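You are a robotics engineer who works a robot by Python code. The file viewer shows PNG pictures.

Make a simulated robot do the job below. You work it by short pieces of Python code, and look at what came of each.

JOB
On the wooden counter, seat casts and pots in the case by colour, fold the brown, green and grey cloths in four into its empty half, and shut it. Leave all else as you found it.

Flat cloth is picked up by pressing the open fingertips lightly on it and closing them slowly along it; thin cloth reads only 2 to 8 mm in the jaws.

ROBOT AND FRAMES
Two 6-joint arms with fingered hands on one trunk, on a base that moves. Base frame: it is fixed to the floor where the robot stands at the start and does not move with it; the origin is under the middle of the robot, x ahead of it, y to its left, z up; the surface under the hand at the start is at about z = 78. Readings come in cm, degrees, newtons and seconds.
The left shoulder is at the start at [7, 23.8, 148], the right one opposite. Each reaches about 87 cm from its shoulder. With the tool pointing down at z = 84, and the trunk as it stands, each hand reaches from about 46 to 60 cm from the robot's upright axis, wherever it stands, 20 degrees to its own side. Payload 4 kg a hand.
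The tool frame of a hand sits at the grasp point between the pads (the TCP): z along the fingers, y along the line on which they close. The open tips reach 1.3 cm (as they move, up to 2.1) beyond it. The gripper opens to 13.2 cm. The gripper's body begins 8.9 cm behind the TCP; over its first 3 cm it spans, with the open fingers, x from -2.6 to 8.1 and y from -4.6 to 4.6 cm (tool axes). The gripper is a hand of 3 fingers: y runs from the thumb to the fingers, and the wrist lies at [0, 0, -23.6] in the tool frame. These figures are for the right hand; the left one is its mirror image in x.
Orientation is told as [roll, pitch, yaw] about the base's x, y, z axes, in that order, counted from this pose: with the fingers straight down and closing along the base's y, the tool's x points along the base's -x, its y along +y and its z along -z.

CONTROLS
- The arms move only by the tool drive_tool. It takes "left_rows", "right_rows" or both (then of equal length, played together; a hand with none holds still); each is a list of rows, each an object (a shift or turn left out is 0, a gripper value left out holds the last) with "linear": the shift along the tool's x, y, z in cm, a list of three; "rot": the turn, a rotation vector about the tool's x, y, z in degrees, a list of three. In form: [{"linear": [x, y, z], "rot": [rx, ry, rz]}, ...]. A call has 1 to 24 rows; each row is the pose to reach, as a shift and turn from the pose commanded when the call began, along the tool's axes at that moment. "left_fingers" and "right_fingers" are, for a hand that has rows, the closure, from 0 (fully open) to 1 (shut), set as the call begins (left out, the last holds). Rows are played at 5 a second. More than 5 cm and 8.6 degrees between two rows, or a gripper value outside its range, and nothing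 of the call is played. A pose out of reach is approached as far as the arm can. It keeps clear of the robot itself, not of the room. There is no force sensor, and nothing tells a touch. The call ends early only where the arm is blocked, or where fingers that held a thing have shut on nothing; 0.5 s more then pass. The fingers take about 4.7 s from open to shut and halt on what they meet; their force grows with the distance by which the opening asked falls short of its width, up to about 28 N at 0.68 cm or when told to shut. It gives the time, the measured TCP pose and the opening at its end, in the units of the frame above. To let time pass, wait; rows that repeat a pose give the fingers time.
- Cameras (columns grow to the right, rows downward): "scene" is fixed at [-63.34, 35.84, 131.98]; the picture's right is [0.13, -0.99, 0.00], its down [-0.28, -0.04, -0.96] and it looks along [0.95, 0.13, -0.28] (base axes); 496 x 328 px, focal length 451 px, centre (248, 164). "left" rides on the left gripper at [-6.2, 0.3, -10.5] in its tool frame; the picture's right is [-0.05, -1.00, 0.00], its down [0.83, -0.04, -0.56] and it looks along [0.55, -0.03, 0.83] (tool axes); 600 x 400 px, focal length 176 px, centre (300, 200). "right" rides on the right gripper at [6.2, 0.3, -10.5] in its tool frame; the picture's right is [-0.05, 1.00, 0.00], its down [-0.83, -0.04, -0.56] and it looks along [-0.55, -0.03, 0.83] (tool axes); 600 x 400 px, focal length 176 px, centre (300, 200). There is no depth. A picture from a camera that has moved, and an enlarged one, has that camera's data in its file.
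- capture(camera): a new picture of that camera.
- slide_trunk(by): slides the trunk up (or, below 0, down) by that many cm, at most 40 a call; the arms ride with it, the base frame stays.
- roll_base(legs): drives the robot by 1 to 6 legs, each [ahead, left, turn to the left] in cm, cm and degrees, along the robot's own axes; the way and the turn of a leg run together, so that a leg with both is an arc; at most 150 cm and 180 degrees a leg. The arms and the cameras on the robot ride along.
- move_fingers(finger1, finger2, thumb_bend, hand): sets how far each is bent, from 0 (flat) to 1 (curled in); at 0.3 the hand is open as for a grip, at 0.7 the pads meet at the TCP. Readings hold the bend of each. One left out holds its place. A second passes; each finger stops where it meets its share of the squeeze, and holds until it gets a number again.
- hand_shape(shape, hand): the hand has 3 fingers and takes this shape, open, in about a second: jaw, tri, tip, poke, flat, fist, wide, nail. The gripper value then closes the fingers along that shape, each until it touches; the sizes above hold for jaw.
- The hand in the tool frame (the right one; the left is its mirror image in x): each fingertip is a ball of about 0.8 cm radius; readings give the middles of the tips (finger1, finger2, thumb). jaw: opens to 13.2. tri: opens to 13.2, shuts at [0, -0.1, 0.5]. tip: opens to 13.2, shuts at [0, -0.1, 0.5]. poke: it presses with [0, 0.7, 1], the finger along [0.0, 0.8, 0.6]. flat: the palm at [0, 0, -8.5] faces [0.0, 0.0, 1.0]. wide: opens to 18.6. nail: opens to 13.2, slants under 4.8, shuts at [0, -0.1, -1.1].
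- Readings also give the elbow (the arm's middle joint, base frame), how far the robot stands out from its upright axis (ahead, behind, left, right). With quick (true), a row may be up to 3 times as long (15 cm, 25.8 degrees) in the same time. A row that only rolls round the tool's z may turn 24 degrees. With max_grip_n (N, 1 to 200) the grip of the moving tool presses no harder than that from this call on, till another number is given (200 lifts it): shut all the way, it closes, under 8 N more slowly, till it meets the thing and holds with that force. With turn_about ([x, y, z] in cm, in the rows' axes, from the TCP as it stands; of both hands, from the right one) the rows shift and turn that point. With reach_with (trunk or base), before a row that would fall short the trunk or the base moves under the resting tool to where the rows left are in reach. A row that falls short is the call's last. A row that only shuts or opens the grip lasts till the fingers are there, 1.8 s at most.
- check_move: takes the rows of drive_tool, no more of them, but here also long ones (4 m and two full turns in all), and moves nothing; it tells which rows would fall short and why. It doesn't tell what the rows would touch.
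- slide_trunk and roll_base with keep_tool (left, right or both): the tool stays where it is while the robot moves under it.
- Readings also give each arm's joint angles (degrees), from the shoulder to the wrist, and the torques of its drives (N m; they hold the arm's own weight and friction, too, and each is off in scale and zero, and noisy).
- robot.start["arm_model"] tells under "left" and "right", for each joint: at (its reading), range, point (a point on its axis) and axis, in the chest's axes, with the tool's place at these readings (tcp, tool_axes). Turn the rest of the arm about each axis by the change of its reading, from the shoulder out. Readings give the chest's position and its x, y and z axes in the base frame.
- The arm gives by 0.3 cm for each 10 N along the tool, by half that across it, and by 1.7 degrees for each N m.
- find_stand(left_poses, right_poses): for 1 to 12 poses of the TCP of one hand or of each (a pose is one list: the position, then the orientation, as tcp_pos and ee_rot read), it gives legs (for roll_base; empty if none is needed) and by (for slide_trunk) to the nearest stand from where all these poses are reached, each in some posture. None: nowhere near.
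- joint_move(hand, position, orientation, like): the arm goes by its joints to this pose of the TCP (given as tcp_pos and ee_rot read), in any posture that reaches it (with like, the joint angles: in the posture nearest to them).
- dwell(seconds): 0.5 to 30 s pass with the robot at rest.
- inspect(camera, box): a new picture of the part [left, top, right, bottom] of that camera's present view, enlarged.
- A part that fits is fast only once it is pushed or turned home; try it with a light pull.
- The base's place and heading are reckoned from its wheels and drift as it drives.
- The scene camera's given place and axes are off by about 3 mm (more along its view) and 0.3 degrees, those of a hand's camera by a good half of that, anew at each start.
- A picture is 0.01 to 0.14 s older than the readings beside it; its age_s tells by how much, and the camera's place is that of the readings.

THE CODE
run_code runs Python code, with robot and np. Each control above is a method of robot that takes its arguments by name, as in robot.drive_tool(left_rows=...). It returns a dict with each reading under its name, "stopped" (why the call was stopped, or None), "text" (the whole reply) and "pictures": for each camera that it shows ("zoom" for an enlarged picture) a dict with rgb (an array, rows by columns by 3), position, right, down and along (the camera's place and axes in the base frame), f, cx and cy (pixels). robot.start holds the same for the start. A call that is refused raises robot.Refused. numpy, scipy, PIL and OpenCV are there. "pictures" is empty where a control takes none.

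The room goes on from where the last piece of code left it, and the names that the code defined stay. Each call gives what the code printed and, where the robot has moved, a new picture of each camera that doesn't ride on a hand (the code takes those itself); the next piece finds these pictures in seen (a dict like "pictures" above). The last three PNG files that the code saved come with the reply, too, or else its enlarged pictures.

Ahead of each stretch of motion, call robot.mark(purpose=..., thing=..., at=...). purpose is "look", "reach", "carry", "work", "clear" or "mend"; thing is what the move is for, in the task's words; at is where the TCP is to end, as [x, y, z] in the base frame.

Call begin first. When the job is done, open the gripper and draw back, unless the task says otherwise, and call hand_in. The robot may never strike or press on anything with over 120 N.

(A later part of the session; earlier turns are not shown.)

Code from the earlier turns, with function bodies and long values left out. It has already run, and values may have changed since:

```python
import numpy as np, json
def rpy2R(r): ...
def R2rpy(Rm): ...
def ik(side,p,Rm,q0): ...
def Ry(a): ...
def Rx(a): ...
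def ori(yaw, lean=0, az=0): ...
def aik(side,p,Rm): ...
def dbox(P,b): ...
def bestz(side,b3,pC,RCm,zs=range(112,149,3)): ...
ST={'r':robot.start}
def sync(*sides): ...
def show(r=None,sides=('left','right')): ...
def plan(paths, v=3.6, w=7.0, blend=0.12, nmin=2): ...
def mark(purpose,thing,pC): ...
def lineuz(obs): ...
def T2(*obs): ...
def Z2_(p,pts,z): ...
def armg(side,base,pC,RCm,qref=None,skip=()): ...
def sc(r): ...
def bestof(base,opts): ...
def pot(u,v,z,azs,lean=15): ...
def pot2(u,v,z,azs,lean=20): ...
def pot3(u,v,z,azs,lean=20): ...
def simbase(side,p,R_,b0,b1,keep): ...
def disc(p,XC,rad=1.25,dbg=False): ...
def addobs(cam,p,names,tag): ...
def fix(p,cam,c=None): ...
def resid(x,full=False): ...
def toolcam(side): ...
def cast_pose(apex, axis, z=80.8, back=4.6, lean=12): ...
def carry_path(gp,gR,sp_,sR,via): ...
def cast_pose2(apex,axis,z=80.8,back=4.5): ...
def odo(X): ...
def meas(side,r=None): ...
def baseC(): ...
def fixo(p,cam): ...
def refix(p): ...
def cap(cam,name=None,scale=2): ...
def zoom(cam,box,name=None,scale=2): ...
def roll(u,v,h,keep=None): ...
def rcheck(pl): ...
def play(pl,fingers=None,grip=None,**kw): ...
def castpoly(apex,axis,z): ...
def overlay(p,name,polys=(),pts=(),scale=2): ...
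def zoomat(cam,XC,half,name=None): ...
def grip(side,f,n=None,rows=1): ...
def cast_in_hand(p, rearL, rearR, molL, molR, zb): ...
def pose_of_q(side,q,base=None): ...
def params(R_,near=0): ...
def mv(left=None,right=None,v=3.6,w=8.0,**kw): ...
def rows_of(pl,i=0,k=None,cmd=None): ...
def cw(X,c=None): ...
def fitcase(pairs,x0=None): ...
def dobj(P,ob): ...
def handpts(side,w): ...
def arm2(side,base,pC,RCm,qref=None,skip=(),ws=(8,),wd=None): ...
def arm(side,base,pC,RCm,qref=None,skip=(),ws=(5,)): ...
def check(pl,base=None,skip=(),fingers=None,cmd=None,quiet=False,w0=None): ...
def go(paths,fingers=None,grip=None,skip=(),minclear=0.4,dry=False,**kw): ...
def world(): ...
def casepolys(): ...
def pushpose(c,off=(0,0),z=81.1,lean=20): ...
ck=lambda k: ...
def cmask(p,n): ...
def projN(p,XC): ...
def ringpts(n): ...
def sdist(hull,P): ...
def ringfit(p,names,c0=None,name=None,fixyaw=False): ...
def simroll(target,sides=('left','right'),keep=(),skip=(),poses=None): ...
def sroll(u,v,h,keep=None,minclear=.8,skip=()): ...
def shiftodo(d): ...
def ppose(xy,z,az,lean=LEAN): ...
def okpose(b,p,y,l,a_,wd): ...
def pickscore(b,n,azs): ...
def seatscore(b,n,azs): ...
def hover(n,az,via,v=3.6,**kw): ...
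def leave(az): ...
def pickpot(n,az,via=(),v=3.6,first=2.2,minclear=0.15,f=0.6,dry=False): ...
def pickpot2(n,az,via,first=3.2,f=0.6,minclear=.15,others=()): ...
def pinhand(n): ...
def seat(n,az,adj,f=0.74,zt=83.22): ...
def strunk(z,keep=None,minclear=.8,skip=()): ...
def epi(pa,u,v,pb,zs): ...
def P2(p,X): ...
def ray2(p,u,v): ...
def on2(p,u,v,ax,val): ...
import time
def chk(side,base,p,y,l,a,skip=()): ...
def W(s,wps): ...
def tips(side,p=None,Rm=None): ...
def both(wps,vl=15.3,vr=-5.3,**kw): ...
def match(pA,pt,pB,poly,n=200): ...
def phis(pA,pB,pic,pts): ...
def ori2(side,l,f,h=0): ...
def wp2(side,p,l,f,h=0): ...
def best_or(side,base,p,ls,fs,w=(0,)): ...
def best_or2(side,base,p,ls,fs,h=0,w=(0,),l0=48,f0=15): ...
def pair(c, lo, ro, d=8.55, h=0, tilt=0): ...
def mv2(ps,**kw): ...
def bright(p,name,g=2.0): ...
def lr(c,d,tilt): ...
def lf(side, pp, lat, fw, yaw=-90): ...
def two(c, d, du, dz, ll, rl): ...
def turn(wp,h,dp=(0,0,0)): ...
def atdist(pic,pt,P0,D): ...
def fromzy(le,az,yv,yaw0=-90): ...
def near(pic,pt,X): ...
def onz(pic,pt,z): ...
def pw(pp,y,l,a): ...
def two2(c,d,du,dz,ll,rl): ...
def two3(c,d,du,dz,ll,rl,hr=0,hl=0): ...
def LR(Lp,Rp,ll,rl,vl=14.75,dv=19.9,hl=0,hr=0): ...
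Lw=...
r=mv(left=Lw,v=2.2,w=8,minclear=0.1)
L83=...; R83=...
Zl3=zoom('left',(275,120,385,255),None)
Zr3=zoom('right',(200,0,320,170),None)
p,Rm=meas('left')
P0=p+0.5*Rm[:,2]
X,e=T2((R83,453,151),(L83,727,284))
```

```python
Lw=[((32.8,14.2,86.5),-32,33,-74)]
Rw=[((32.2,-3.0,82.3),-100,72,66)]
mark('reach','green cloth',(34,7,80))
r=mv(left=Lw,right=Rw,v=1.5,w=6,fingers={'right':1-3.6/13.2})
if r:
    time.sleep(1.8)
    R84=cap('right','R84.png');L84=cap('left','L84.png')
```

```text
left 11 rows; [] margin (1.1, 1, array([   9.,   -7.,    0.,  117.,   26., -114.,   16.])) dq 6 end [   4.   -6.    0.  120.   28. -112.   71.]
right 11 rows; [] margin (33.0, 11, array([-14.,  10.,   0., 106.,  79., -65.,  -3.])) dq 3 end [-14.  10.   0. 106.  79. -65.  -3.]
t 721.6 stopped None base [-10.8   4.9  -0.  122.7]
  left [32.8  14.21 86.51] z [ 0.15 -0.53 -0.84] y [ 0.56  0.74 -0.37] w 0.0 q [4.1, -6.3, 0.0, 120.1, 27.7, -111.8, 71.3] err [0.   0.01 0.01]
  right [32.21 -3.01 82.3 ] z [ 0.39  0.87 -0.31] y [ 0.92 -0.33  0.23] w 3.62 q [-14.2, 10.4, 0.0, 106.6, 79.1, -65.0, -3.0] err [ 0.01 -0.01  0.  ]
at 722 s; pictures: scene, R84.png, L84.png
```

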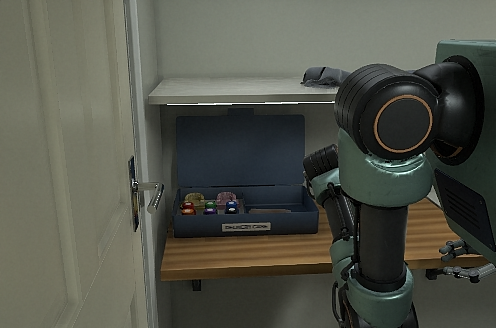

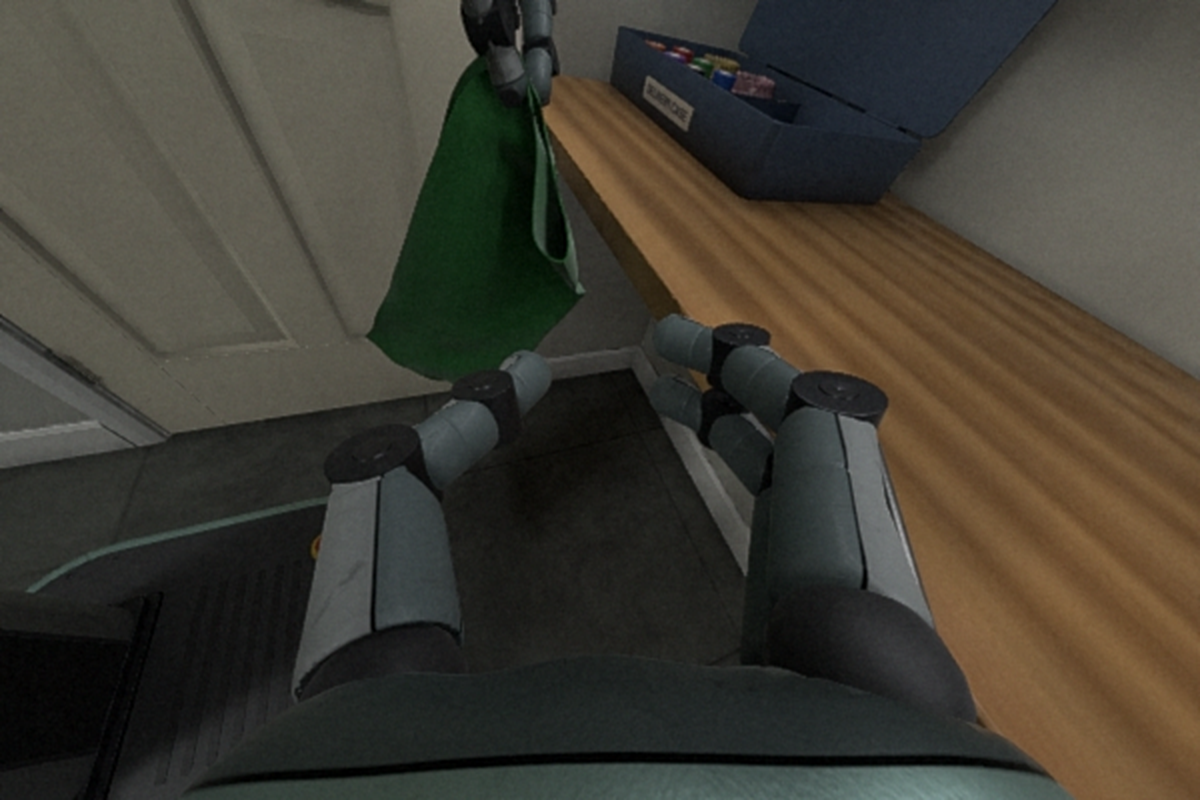

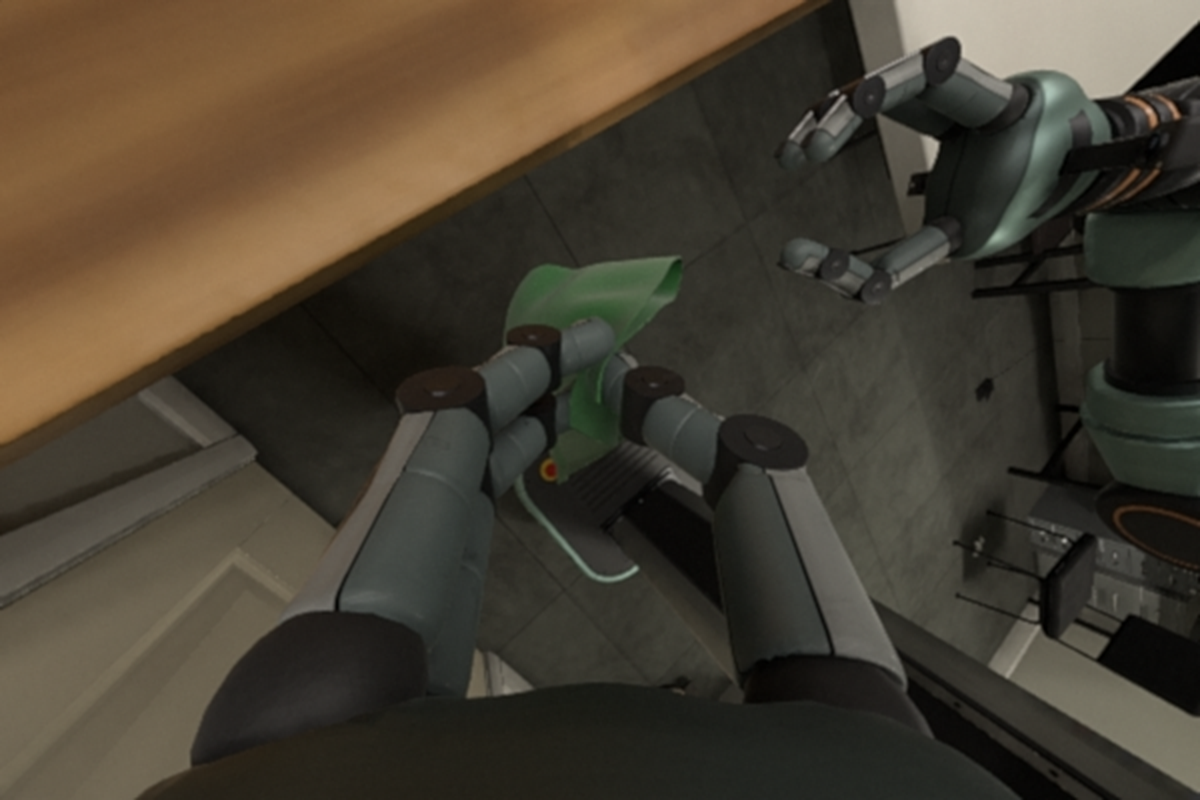

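```python
Zl3=zoom('left',(245,115,355,195),None);bright(Zl3,'Zl3.png',2.0)
Zr3=zoom('right',(225,35,325,165),None);bright(Zr3,'Zr3.png',2.2)
p,Rm=meas('left');P0=p+0.5*Rm[:,2]
X,e=T2((R84,558,262),(L84,680,260));print(X,e,np.linalg.norm(X-P0),P0)
print(T2((R84,583,292),(L84,545,266)))
```

```text
[33.66  5.82 81.23] [0.04, 0.04] 9.506000924493934 [32.88 13.95 86.09]
(array([37.29, 10.38, 75.8 ]), [0.13, 0.13])
at 722 s; pictures: Zl3.png, Zr3.png
```

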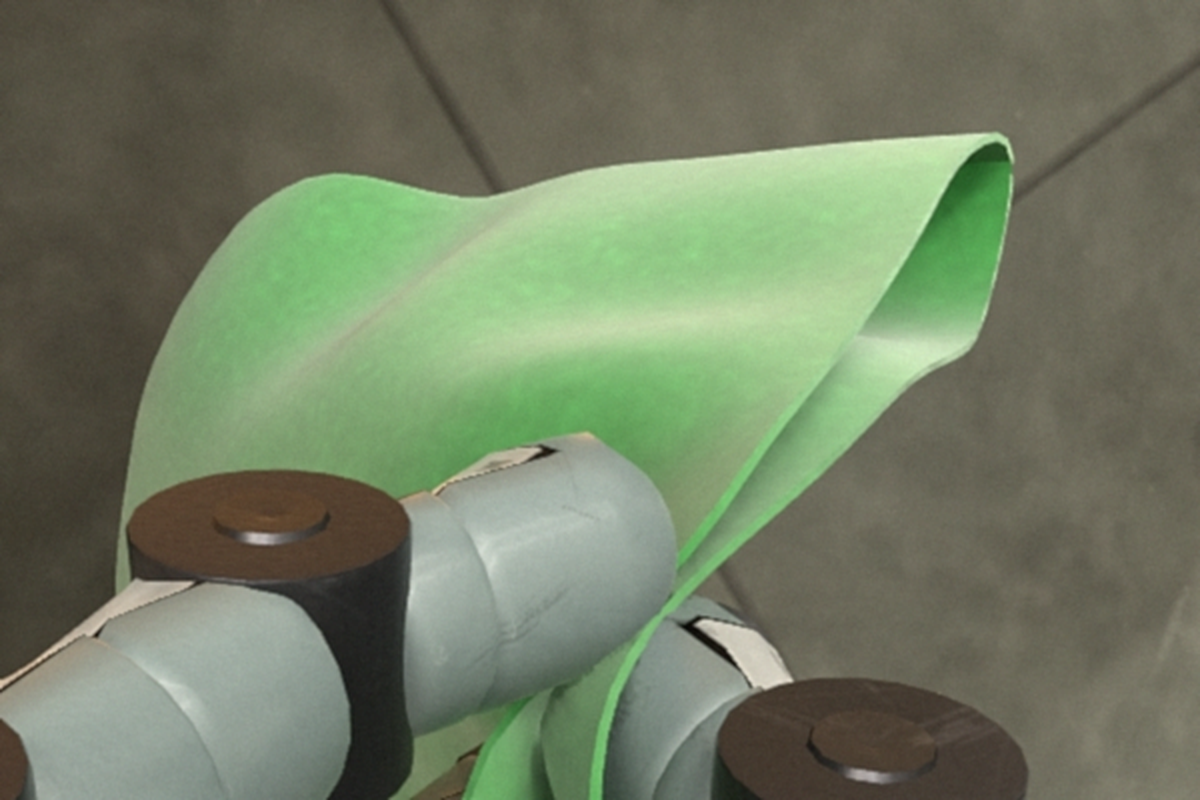

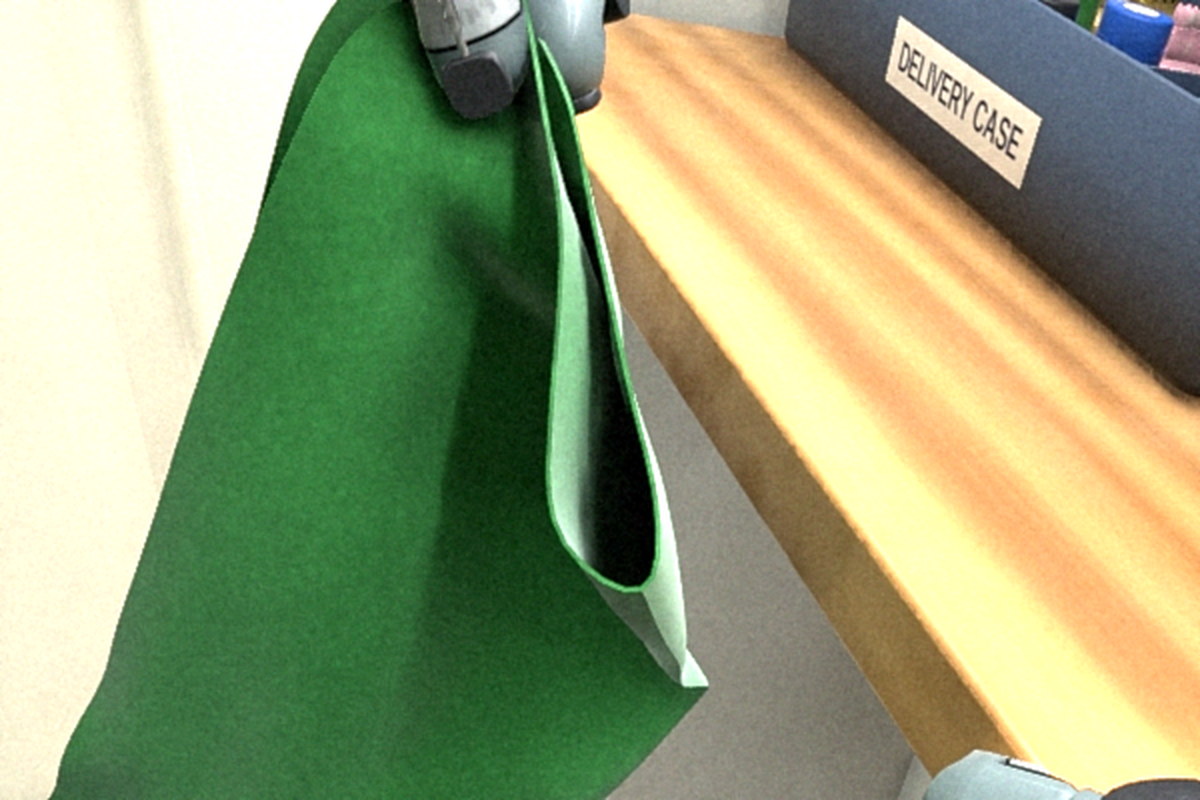

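```python
o_=fromzy(78,76,(0.88,-0.21,0.41));R_=ori(*o_);print(o_)
PP=np.array([34.1,7.85,80.85]);T_=PP-0.5*R_[:,2]
mark('reach','green cloth',T_)
r=mv(right=[(T_-4.5*R_[:,2],*o_),(T_,*o_)],v=1.5,w=6)
if r:
    time.sleep(.4)
    Zr3=zoom('right',(220,80,380,240),None);bright(Zr3,'Zr3.png',2.0);L85=cap('left','L85.png')
```

```text
(np.float64(-79.99173986731194), np.float64(78.0), np.float64(76.0))
right 9 rows; [] margin (4.8, 9, array([ -3.,  -6.,   0.,  90.,  72., -76., -25.])) dq 4 end [ -3.  -6.   0.  90.  72. -76. -25.]
t 724.3 stopped None base [-10.7   5.   -0.  122.7]
  right [34.    7.4  80.96] z [ 0.24  0.95 -0.21] y [ 0.91 -0.14  0.4 ] w 3.62 q [-3.8, -6.2, 0.0, 90.5, 72.3, -75.6, -24.4] err [0.02 0.02 0.01]
at 724 s; pictures: scene, Zr3.png, L85.png
```

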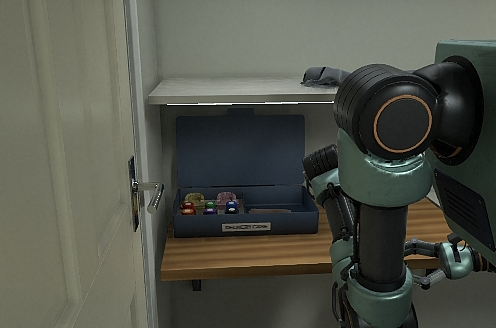

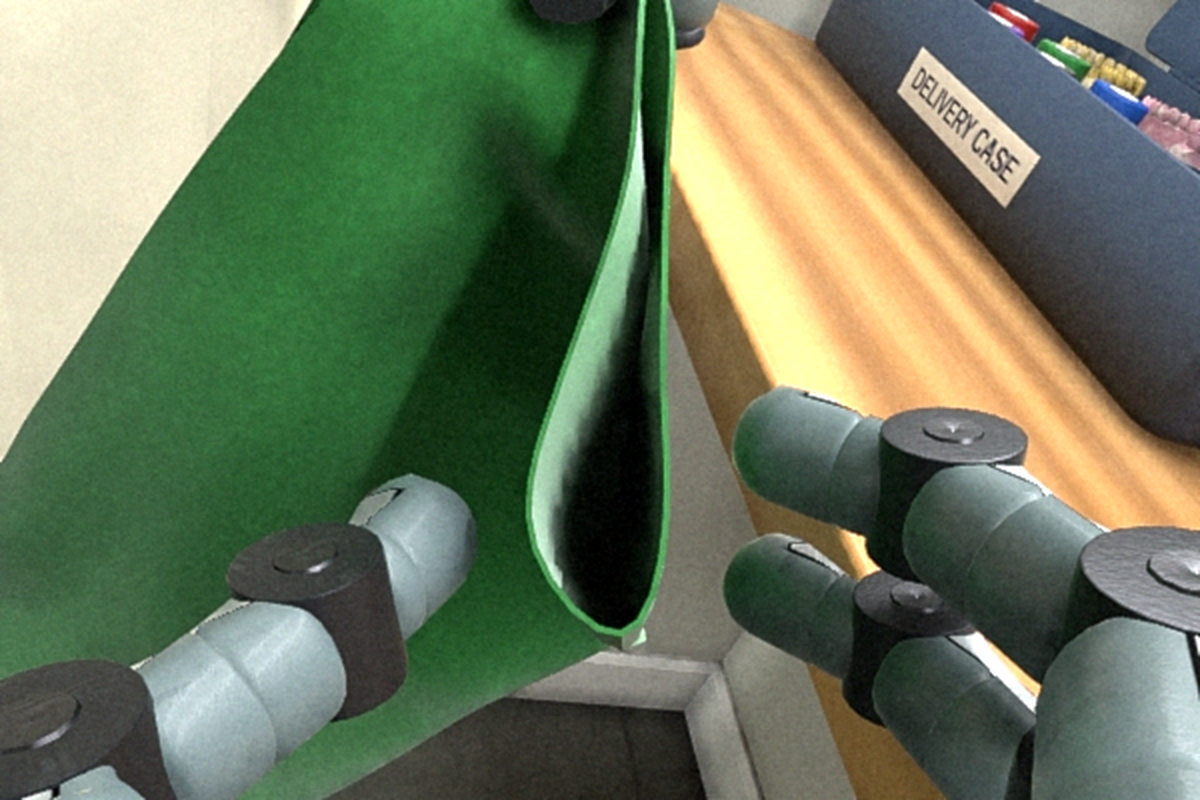

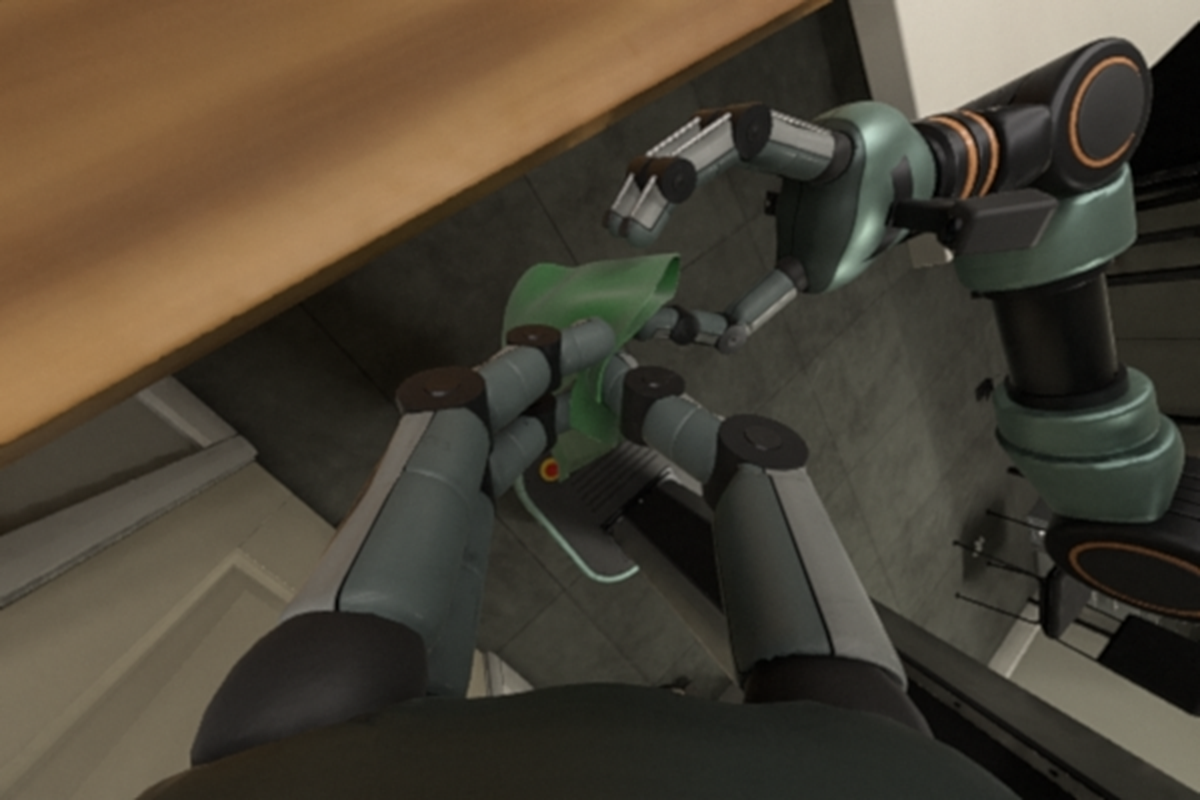

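```python
grip('right',1.0,200)
Zr3=zoom('right',(220,80,380,240),None);bright(Zr3,'Zr3.png',2.0)
ft=ST['r']['right_fingertips'];dy=(ft[0][1]+ft[1][1])/2-ft[2][1];print(dy)
if dy>0.7:
    ps=[pair((34.5,9.3,88),(40,15),(63,12),d=8.1,h=-2,tilt=18),pair((35,7,96),(48,24),(59,14),d=8.15,h=-4,tilt=3),pair((35,6.8,102.6),(46,37),(64,22),d=8.2,h=-4)]
    mark('carry','green cloth',ps[-1][1][0])
    r=mv2(ps,v=2.2,w=7)
    if r:
        time.sleep(1.0)
        S86=cap('scene','S86.png');R86=cap('right','R86.png')
```

```text
t 726.7 right w 0.0 tips [[1.2, 0.42, 0.62], [-1.25, 0.44, 0.61], [-0.02, -0.71, 0.54]] pos [34.    7.37 80.99]
1.14
left 18 rows; [] margin (3.5, 1, array([   4.,   -6.,    0.,  120.,   28., -112.,   69.])) dq 8 end [  12.    2.    0.  132.   52. -103.   12.]
right 18 rows; [] margin (5.0, 1, array([ -4.,  -6.,   0.,  91.,  72., -76., -24.])) dq 4 end [ 11.  -1.   0. 125.  63. -98.  23.]
t 732.0 stopped None base [-10.7   5.   -0.  122.7]
  left [ 35.03  11.26 102.9 ] z [ 0.36 -0.75 -0.55] y [ 0.8  -0.06  0.6 ] w 0.0 q [11.9, 1.0, 0.0, 133.0, 51.3, -103.5, 11.7] err [-0.05 -0.04 -0.01]
  right [ 34.6    2.29 102.78] z [ 0.23  0.88 -0.41] y [ 0.92 -0.07  0.38] w 0.0 q [10.8, -0.9, 0.0, 125.6, 62.1, -98.5, 22.9] err [ 0.01  0.06 -0.04]
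at 732 s; pictures: scene, Zr3.png, S86.png, R86.png
```

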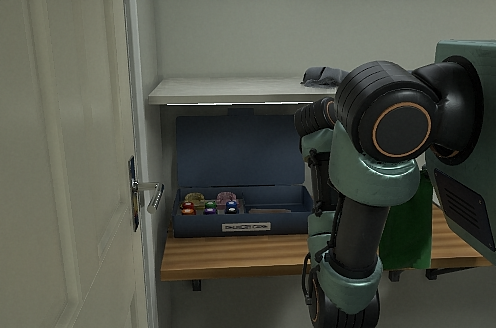

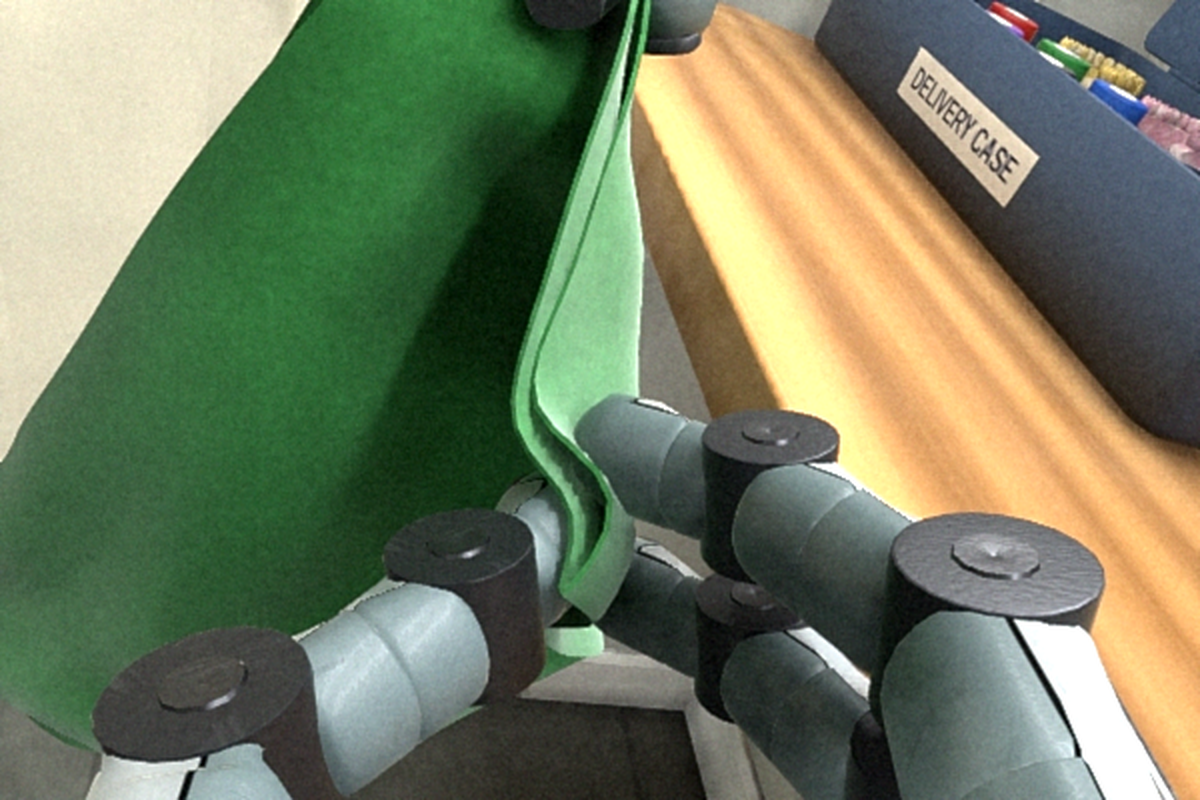

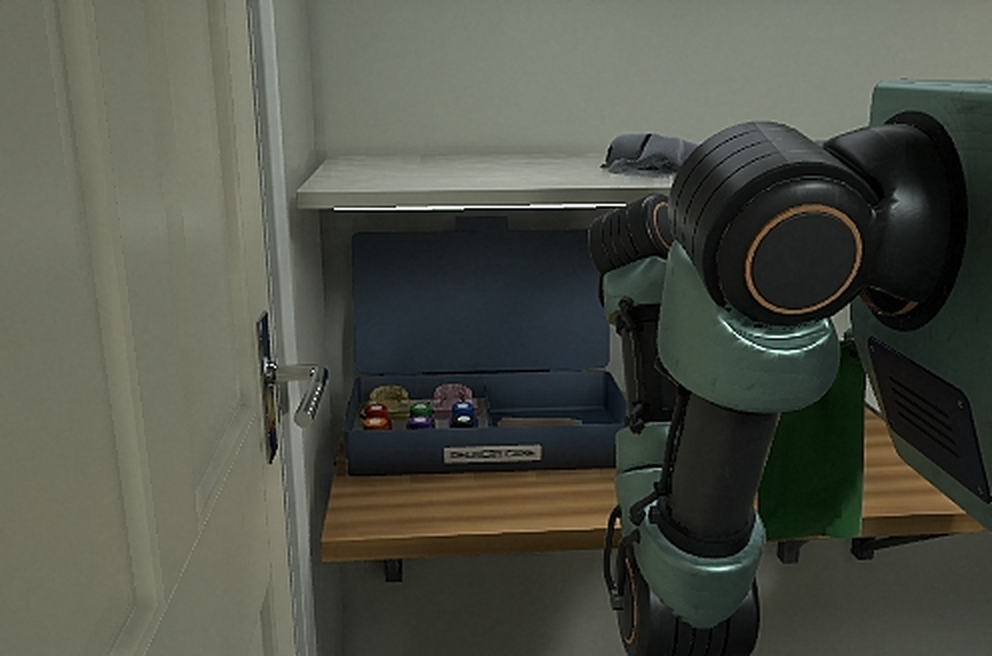

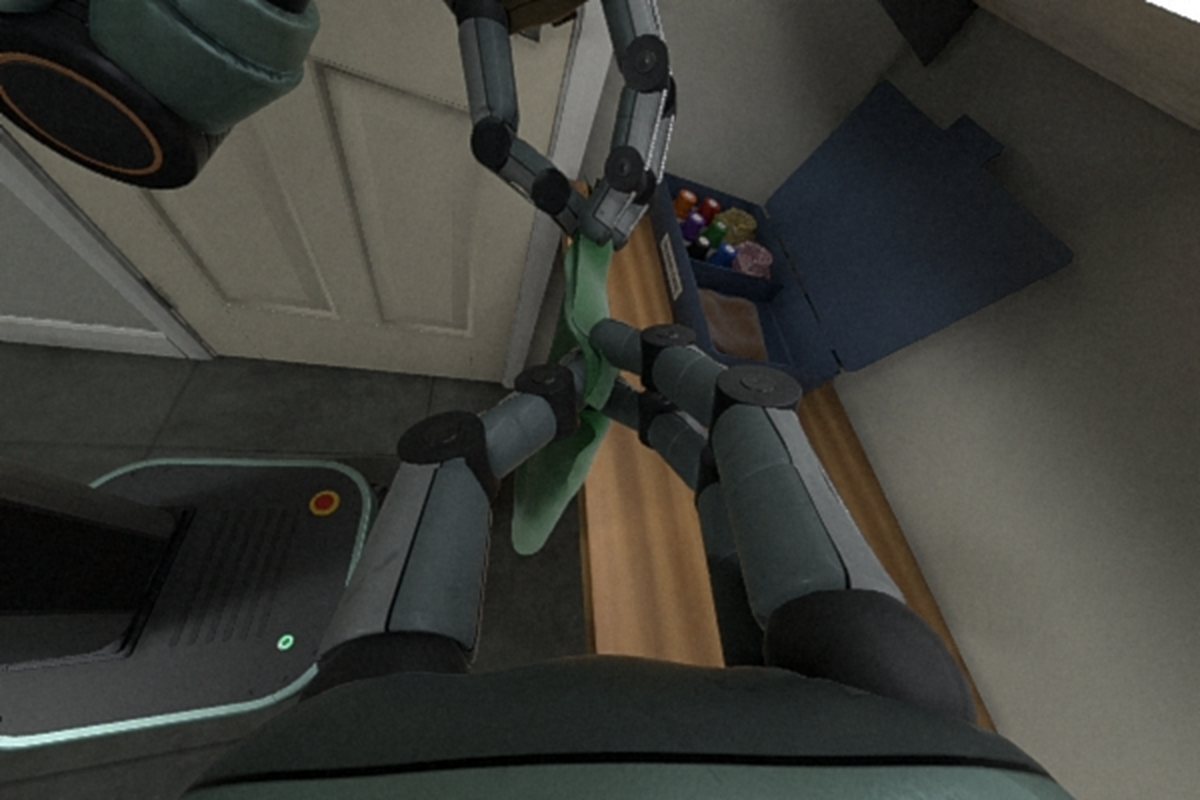

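```python
mark('carry','green cloth',(45.2,19.5,102.8))
r=sroll(-0.5,20.8,7)
time.sleep(1.0)
S87=cap('scene','S87.png');R87=cap('right','R87.png');L87=cap('left','L87.png')
overlay(R87,'R87.png',polys=casepolys());overlay(L87,'L87.png',polys=casepolys())
for s in ('left','right'):
    p,Rm=meas(s);print(p+0.55*Rm[:,2])
```

```text
base move left [('handle', 4.04, 'fore', np.float64(1.0)), ('shelf', 6.81, 'palm', np.float64(1.0)), ('led', 6.88, 'f2', np.float64(1.0))] margin 11.5 end [ 44.17  32.68 102.91]
base move right [('shelf', 2.61, 'wrist', np.float64(1.0)), ('led', 3.05, 'wrist', np.float64(1.0)), ('navy', 9.51, 'wrist', np.float64(1.0))] margin 15.9 end [ 44.79  23.61 102.82]
t 734.5 stopped None base [ -0.6  21.    7.  122.7]
  left [ 44.02  32.83 102.91] z [ 0.45 -0.7  -0.55] y [0.8  0.04 0.6 ] w 0.0 q [12.1, 1.0, 0.0, 132.9, 51.4, -103.5, 11.8] err [0. 0. 0.]
  right [ 44.66  23.87 102.81] z [ 0.12  0.9  -0.41] y [0.93 0.05 0.38] w 0.0 q [10.9, -0.8, 0.0, 125.6, 62.2, -98.4, 23.0] err [0. 0. 0.]
[ 44.27  32.44 102.61]
[ 44.73  24.37 102.58]
at 736 s; pictures: scene, S87.png, R87.png, L87.png
```

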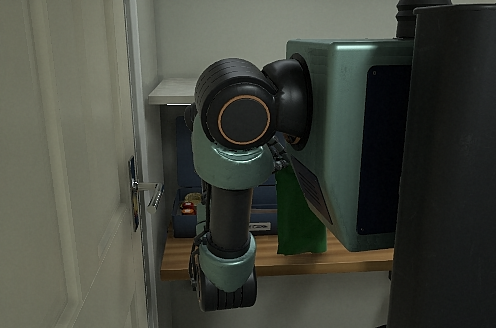

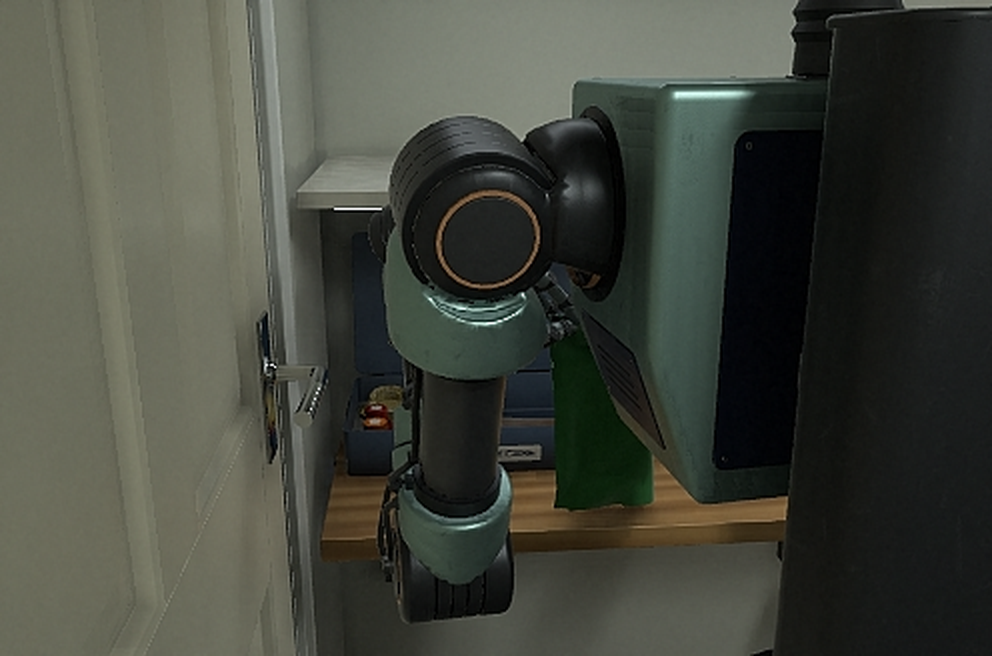

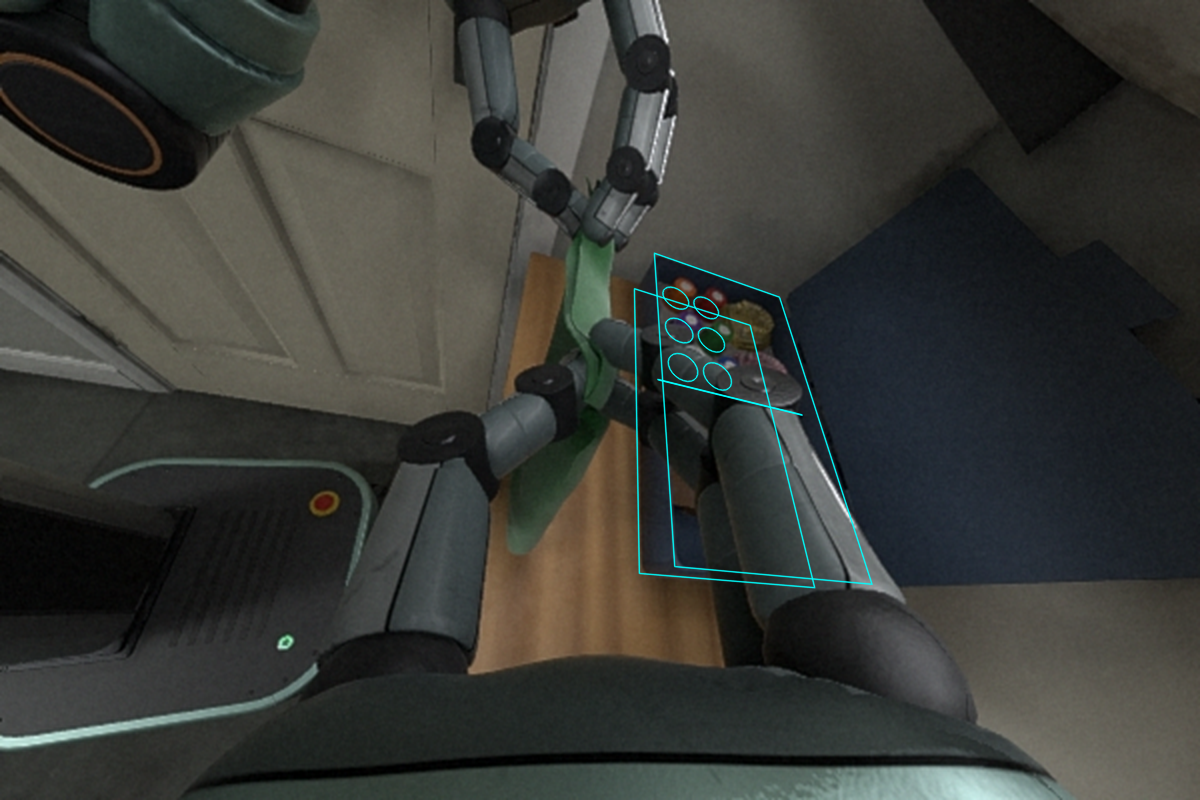

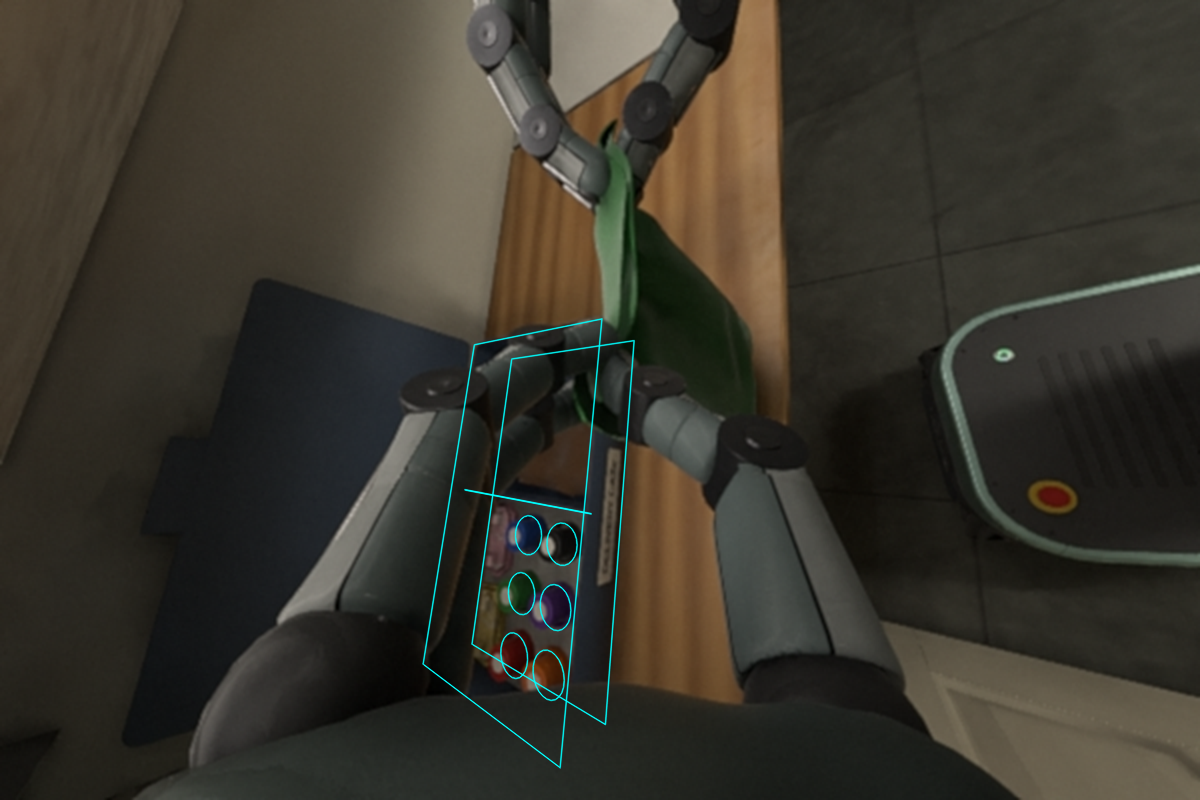

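```python
VC=30.4
ps=[pair((47.3,29.5,100.3),(42,38),(67,16),d=8.2,h=1),pair((52,VC,97.3),(41,38),(63,12),d=8.2),pair((57,VC,94),(42,34),(55,12),d=8.2),pair((63,VC,91.6),(42,26),(49,15),d=8.2),pair((70,VC,90),(40,27),(45,20),d=8.2)]
mark('carry','green cloth',ps[-1][1][0])
r=mv2(ps,v=2.4,w=6)
if r:
    time.sleep(.6)
    R88=cap('right','R88.png');L88=cap('left','L88.png');S88=cap('scene','S88.png')
```

```text
left 14 rows; [('led', 2.19, 'wrist', 8), ('shelf', 2.43, 'wrist', 7), ('handle', 2.82, 'elbow', 14)] margin (12.5, 1, array([  12.,    2.,    0.,  131.,   51., -103.,   11.])) dq 10 end [ 51.  -2.   0.  46.  42. -79. -17.]
right 14 rows; [('shelf', 2.35, 'wrist', 2), ('led', 2.44, 'wrist', 3)] margin (12.2, 5, array([ 19.,  -4.,   0., 103.,  57., -95.,  21.])) dq 8 end [ 45.  -5.   0.  57.  39. -78.   1.]
t 739.4 stopped None base [ -0.5  20.9   7.  122.7]
  left [69.81 34.75 90.42] z [ 0.35 -0.64 -0.68] y [ 0.89 -0.    0.45] w 0.0 q [50.6, -2.6, 0.0, 48.6, 41.4, -79.9, -15.8] err [-0.   -0.1   0.04]
  right [69.85 25.87 90.4 ] z [ 0.24  0.71 -0.66] y [0.94 0.   0.34] w 0.0 q [44.2, -4.8, 0.0, 59.2, 38.5, -78.8, 1.9] err [-0.02 -0.04  0.03]
at 739 s; pictures: scene, R88.png, L88.png, S88.png
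```

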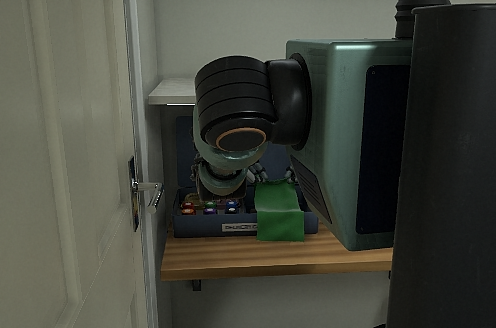

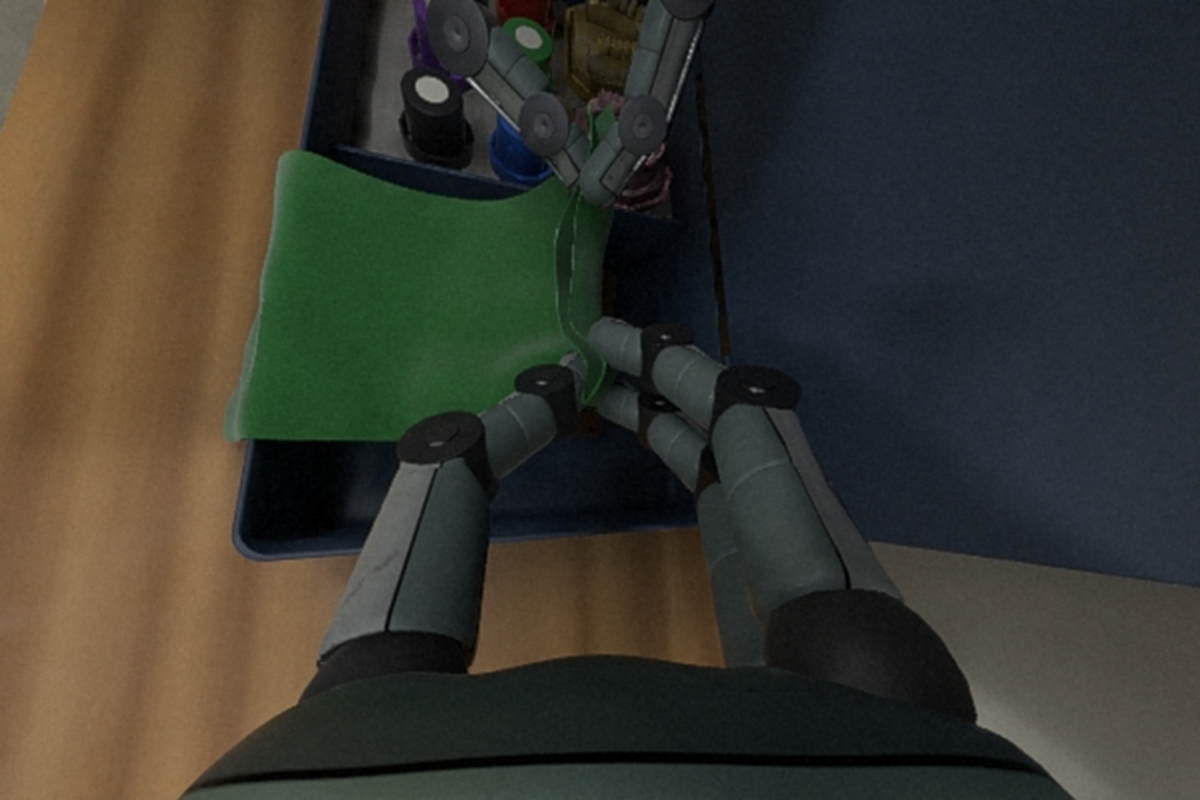

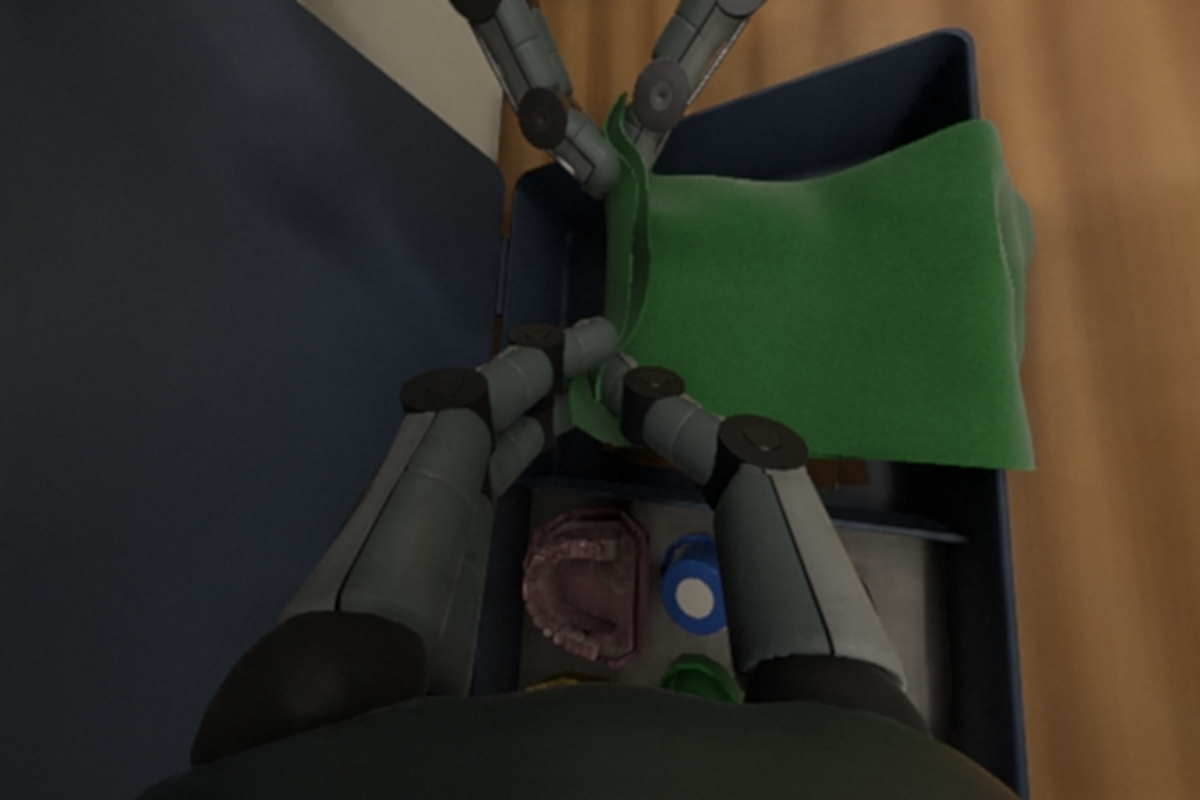

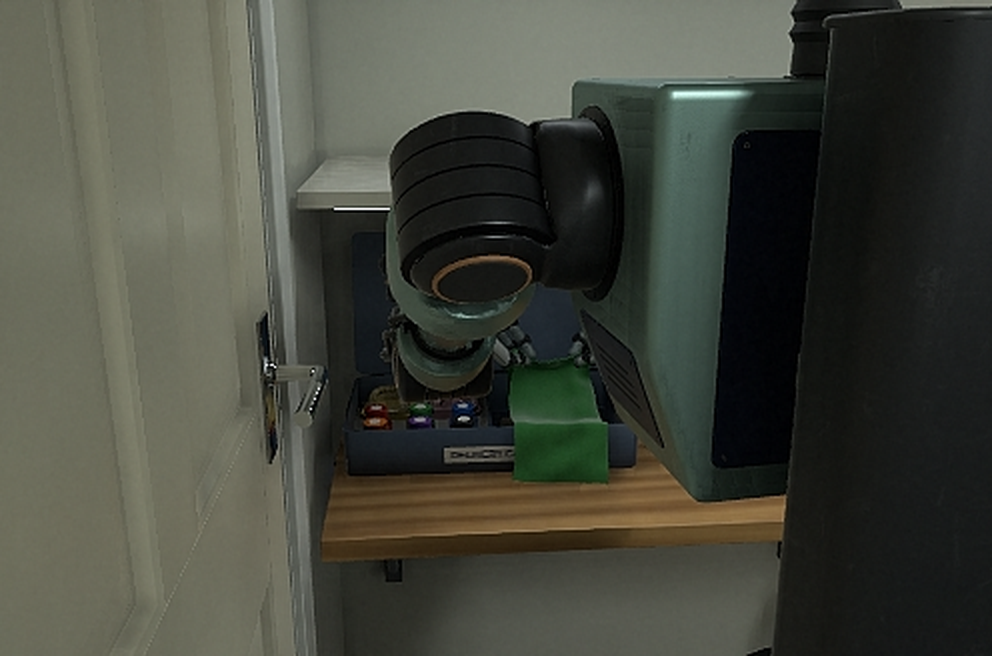

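```python
print(on2(L88,1003,468,2,85),on2(L88,985,120,2,85),on2(R88,295,151,2,85),on2(R88,246,439,2,85))
print('brown',on2(L88,872,485,2,79.6),on2(L88,835,488,2,79.6),on2(R88,597,435,2,79.6))
ps=[pair((73.5,VC,89.8),(36,35),(41,27),d=8.2),pair((76.6,VC,89.8),(32,42),(36,34),d=8.2)]
r=mv2(ps,v=1.5,w=5)
if r:
    time.sleep(1.0)
    R89=cap('right','R89.png');L89=cap('left','L89.png');Zs3=zoom('scene',(235,165,335,250),None);bright(Zs3,'Zs3.png',2.0)
```

```text
[57.81 37.24 85.  ] [57.5  24.89 85.  ] [57.98 37.31 85.  ] [57.89 24.55 85.  ]
brown [60.13 38.51 79.6 ] [61.65 38.8  79.6 ] [73.32 25.22 79.6 ]
left 6 rows; [('lid', 1.91, 'f0', 6), ('handle', 2.94, 'elbow', 1)] margin (15.6, 6, array([ 55.,  -5.,   0.,  38.,  38., -59., -27.])) dq 6 end [ 55.  -5.   0.  38.  38. -59. -27.]
right 6 rows; [('lid', 1.68, 'f0', 6)] margin (15.7, 6, array([ 50.,  -7.,   0.,  48.,  28., -62.,  -6.])) dq 4 end [ 50.  -7.   0.  48.  28. -62.  -6.]
t 741.2 stopped None base [ -0.5  20.9   7.  122.7]
  left [76.24 34.6  90.17] z [ 0.57 -0.53 -0.63] y [0.74 0.   0.67] w 0.0 q [53.6, -5.4, 0.0, 40.1, 37.0, -59.8, -25.3] err [-0.05 -0.19  0.02]
  right [76.41 25.94 90.25] z [ 0.45  0.59 -0.67] y [0.83 0.   0.56] w 0.0 q [49.9, -7.1, 0.0, 48.7, 28.3, -63.0, -5.5] err [ 0.06 -0.04  0.08]
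at 741 s; pictures: scene, R89.png, L89.png, Zs3.png
```

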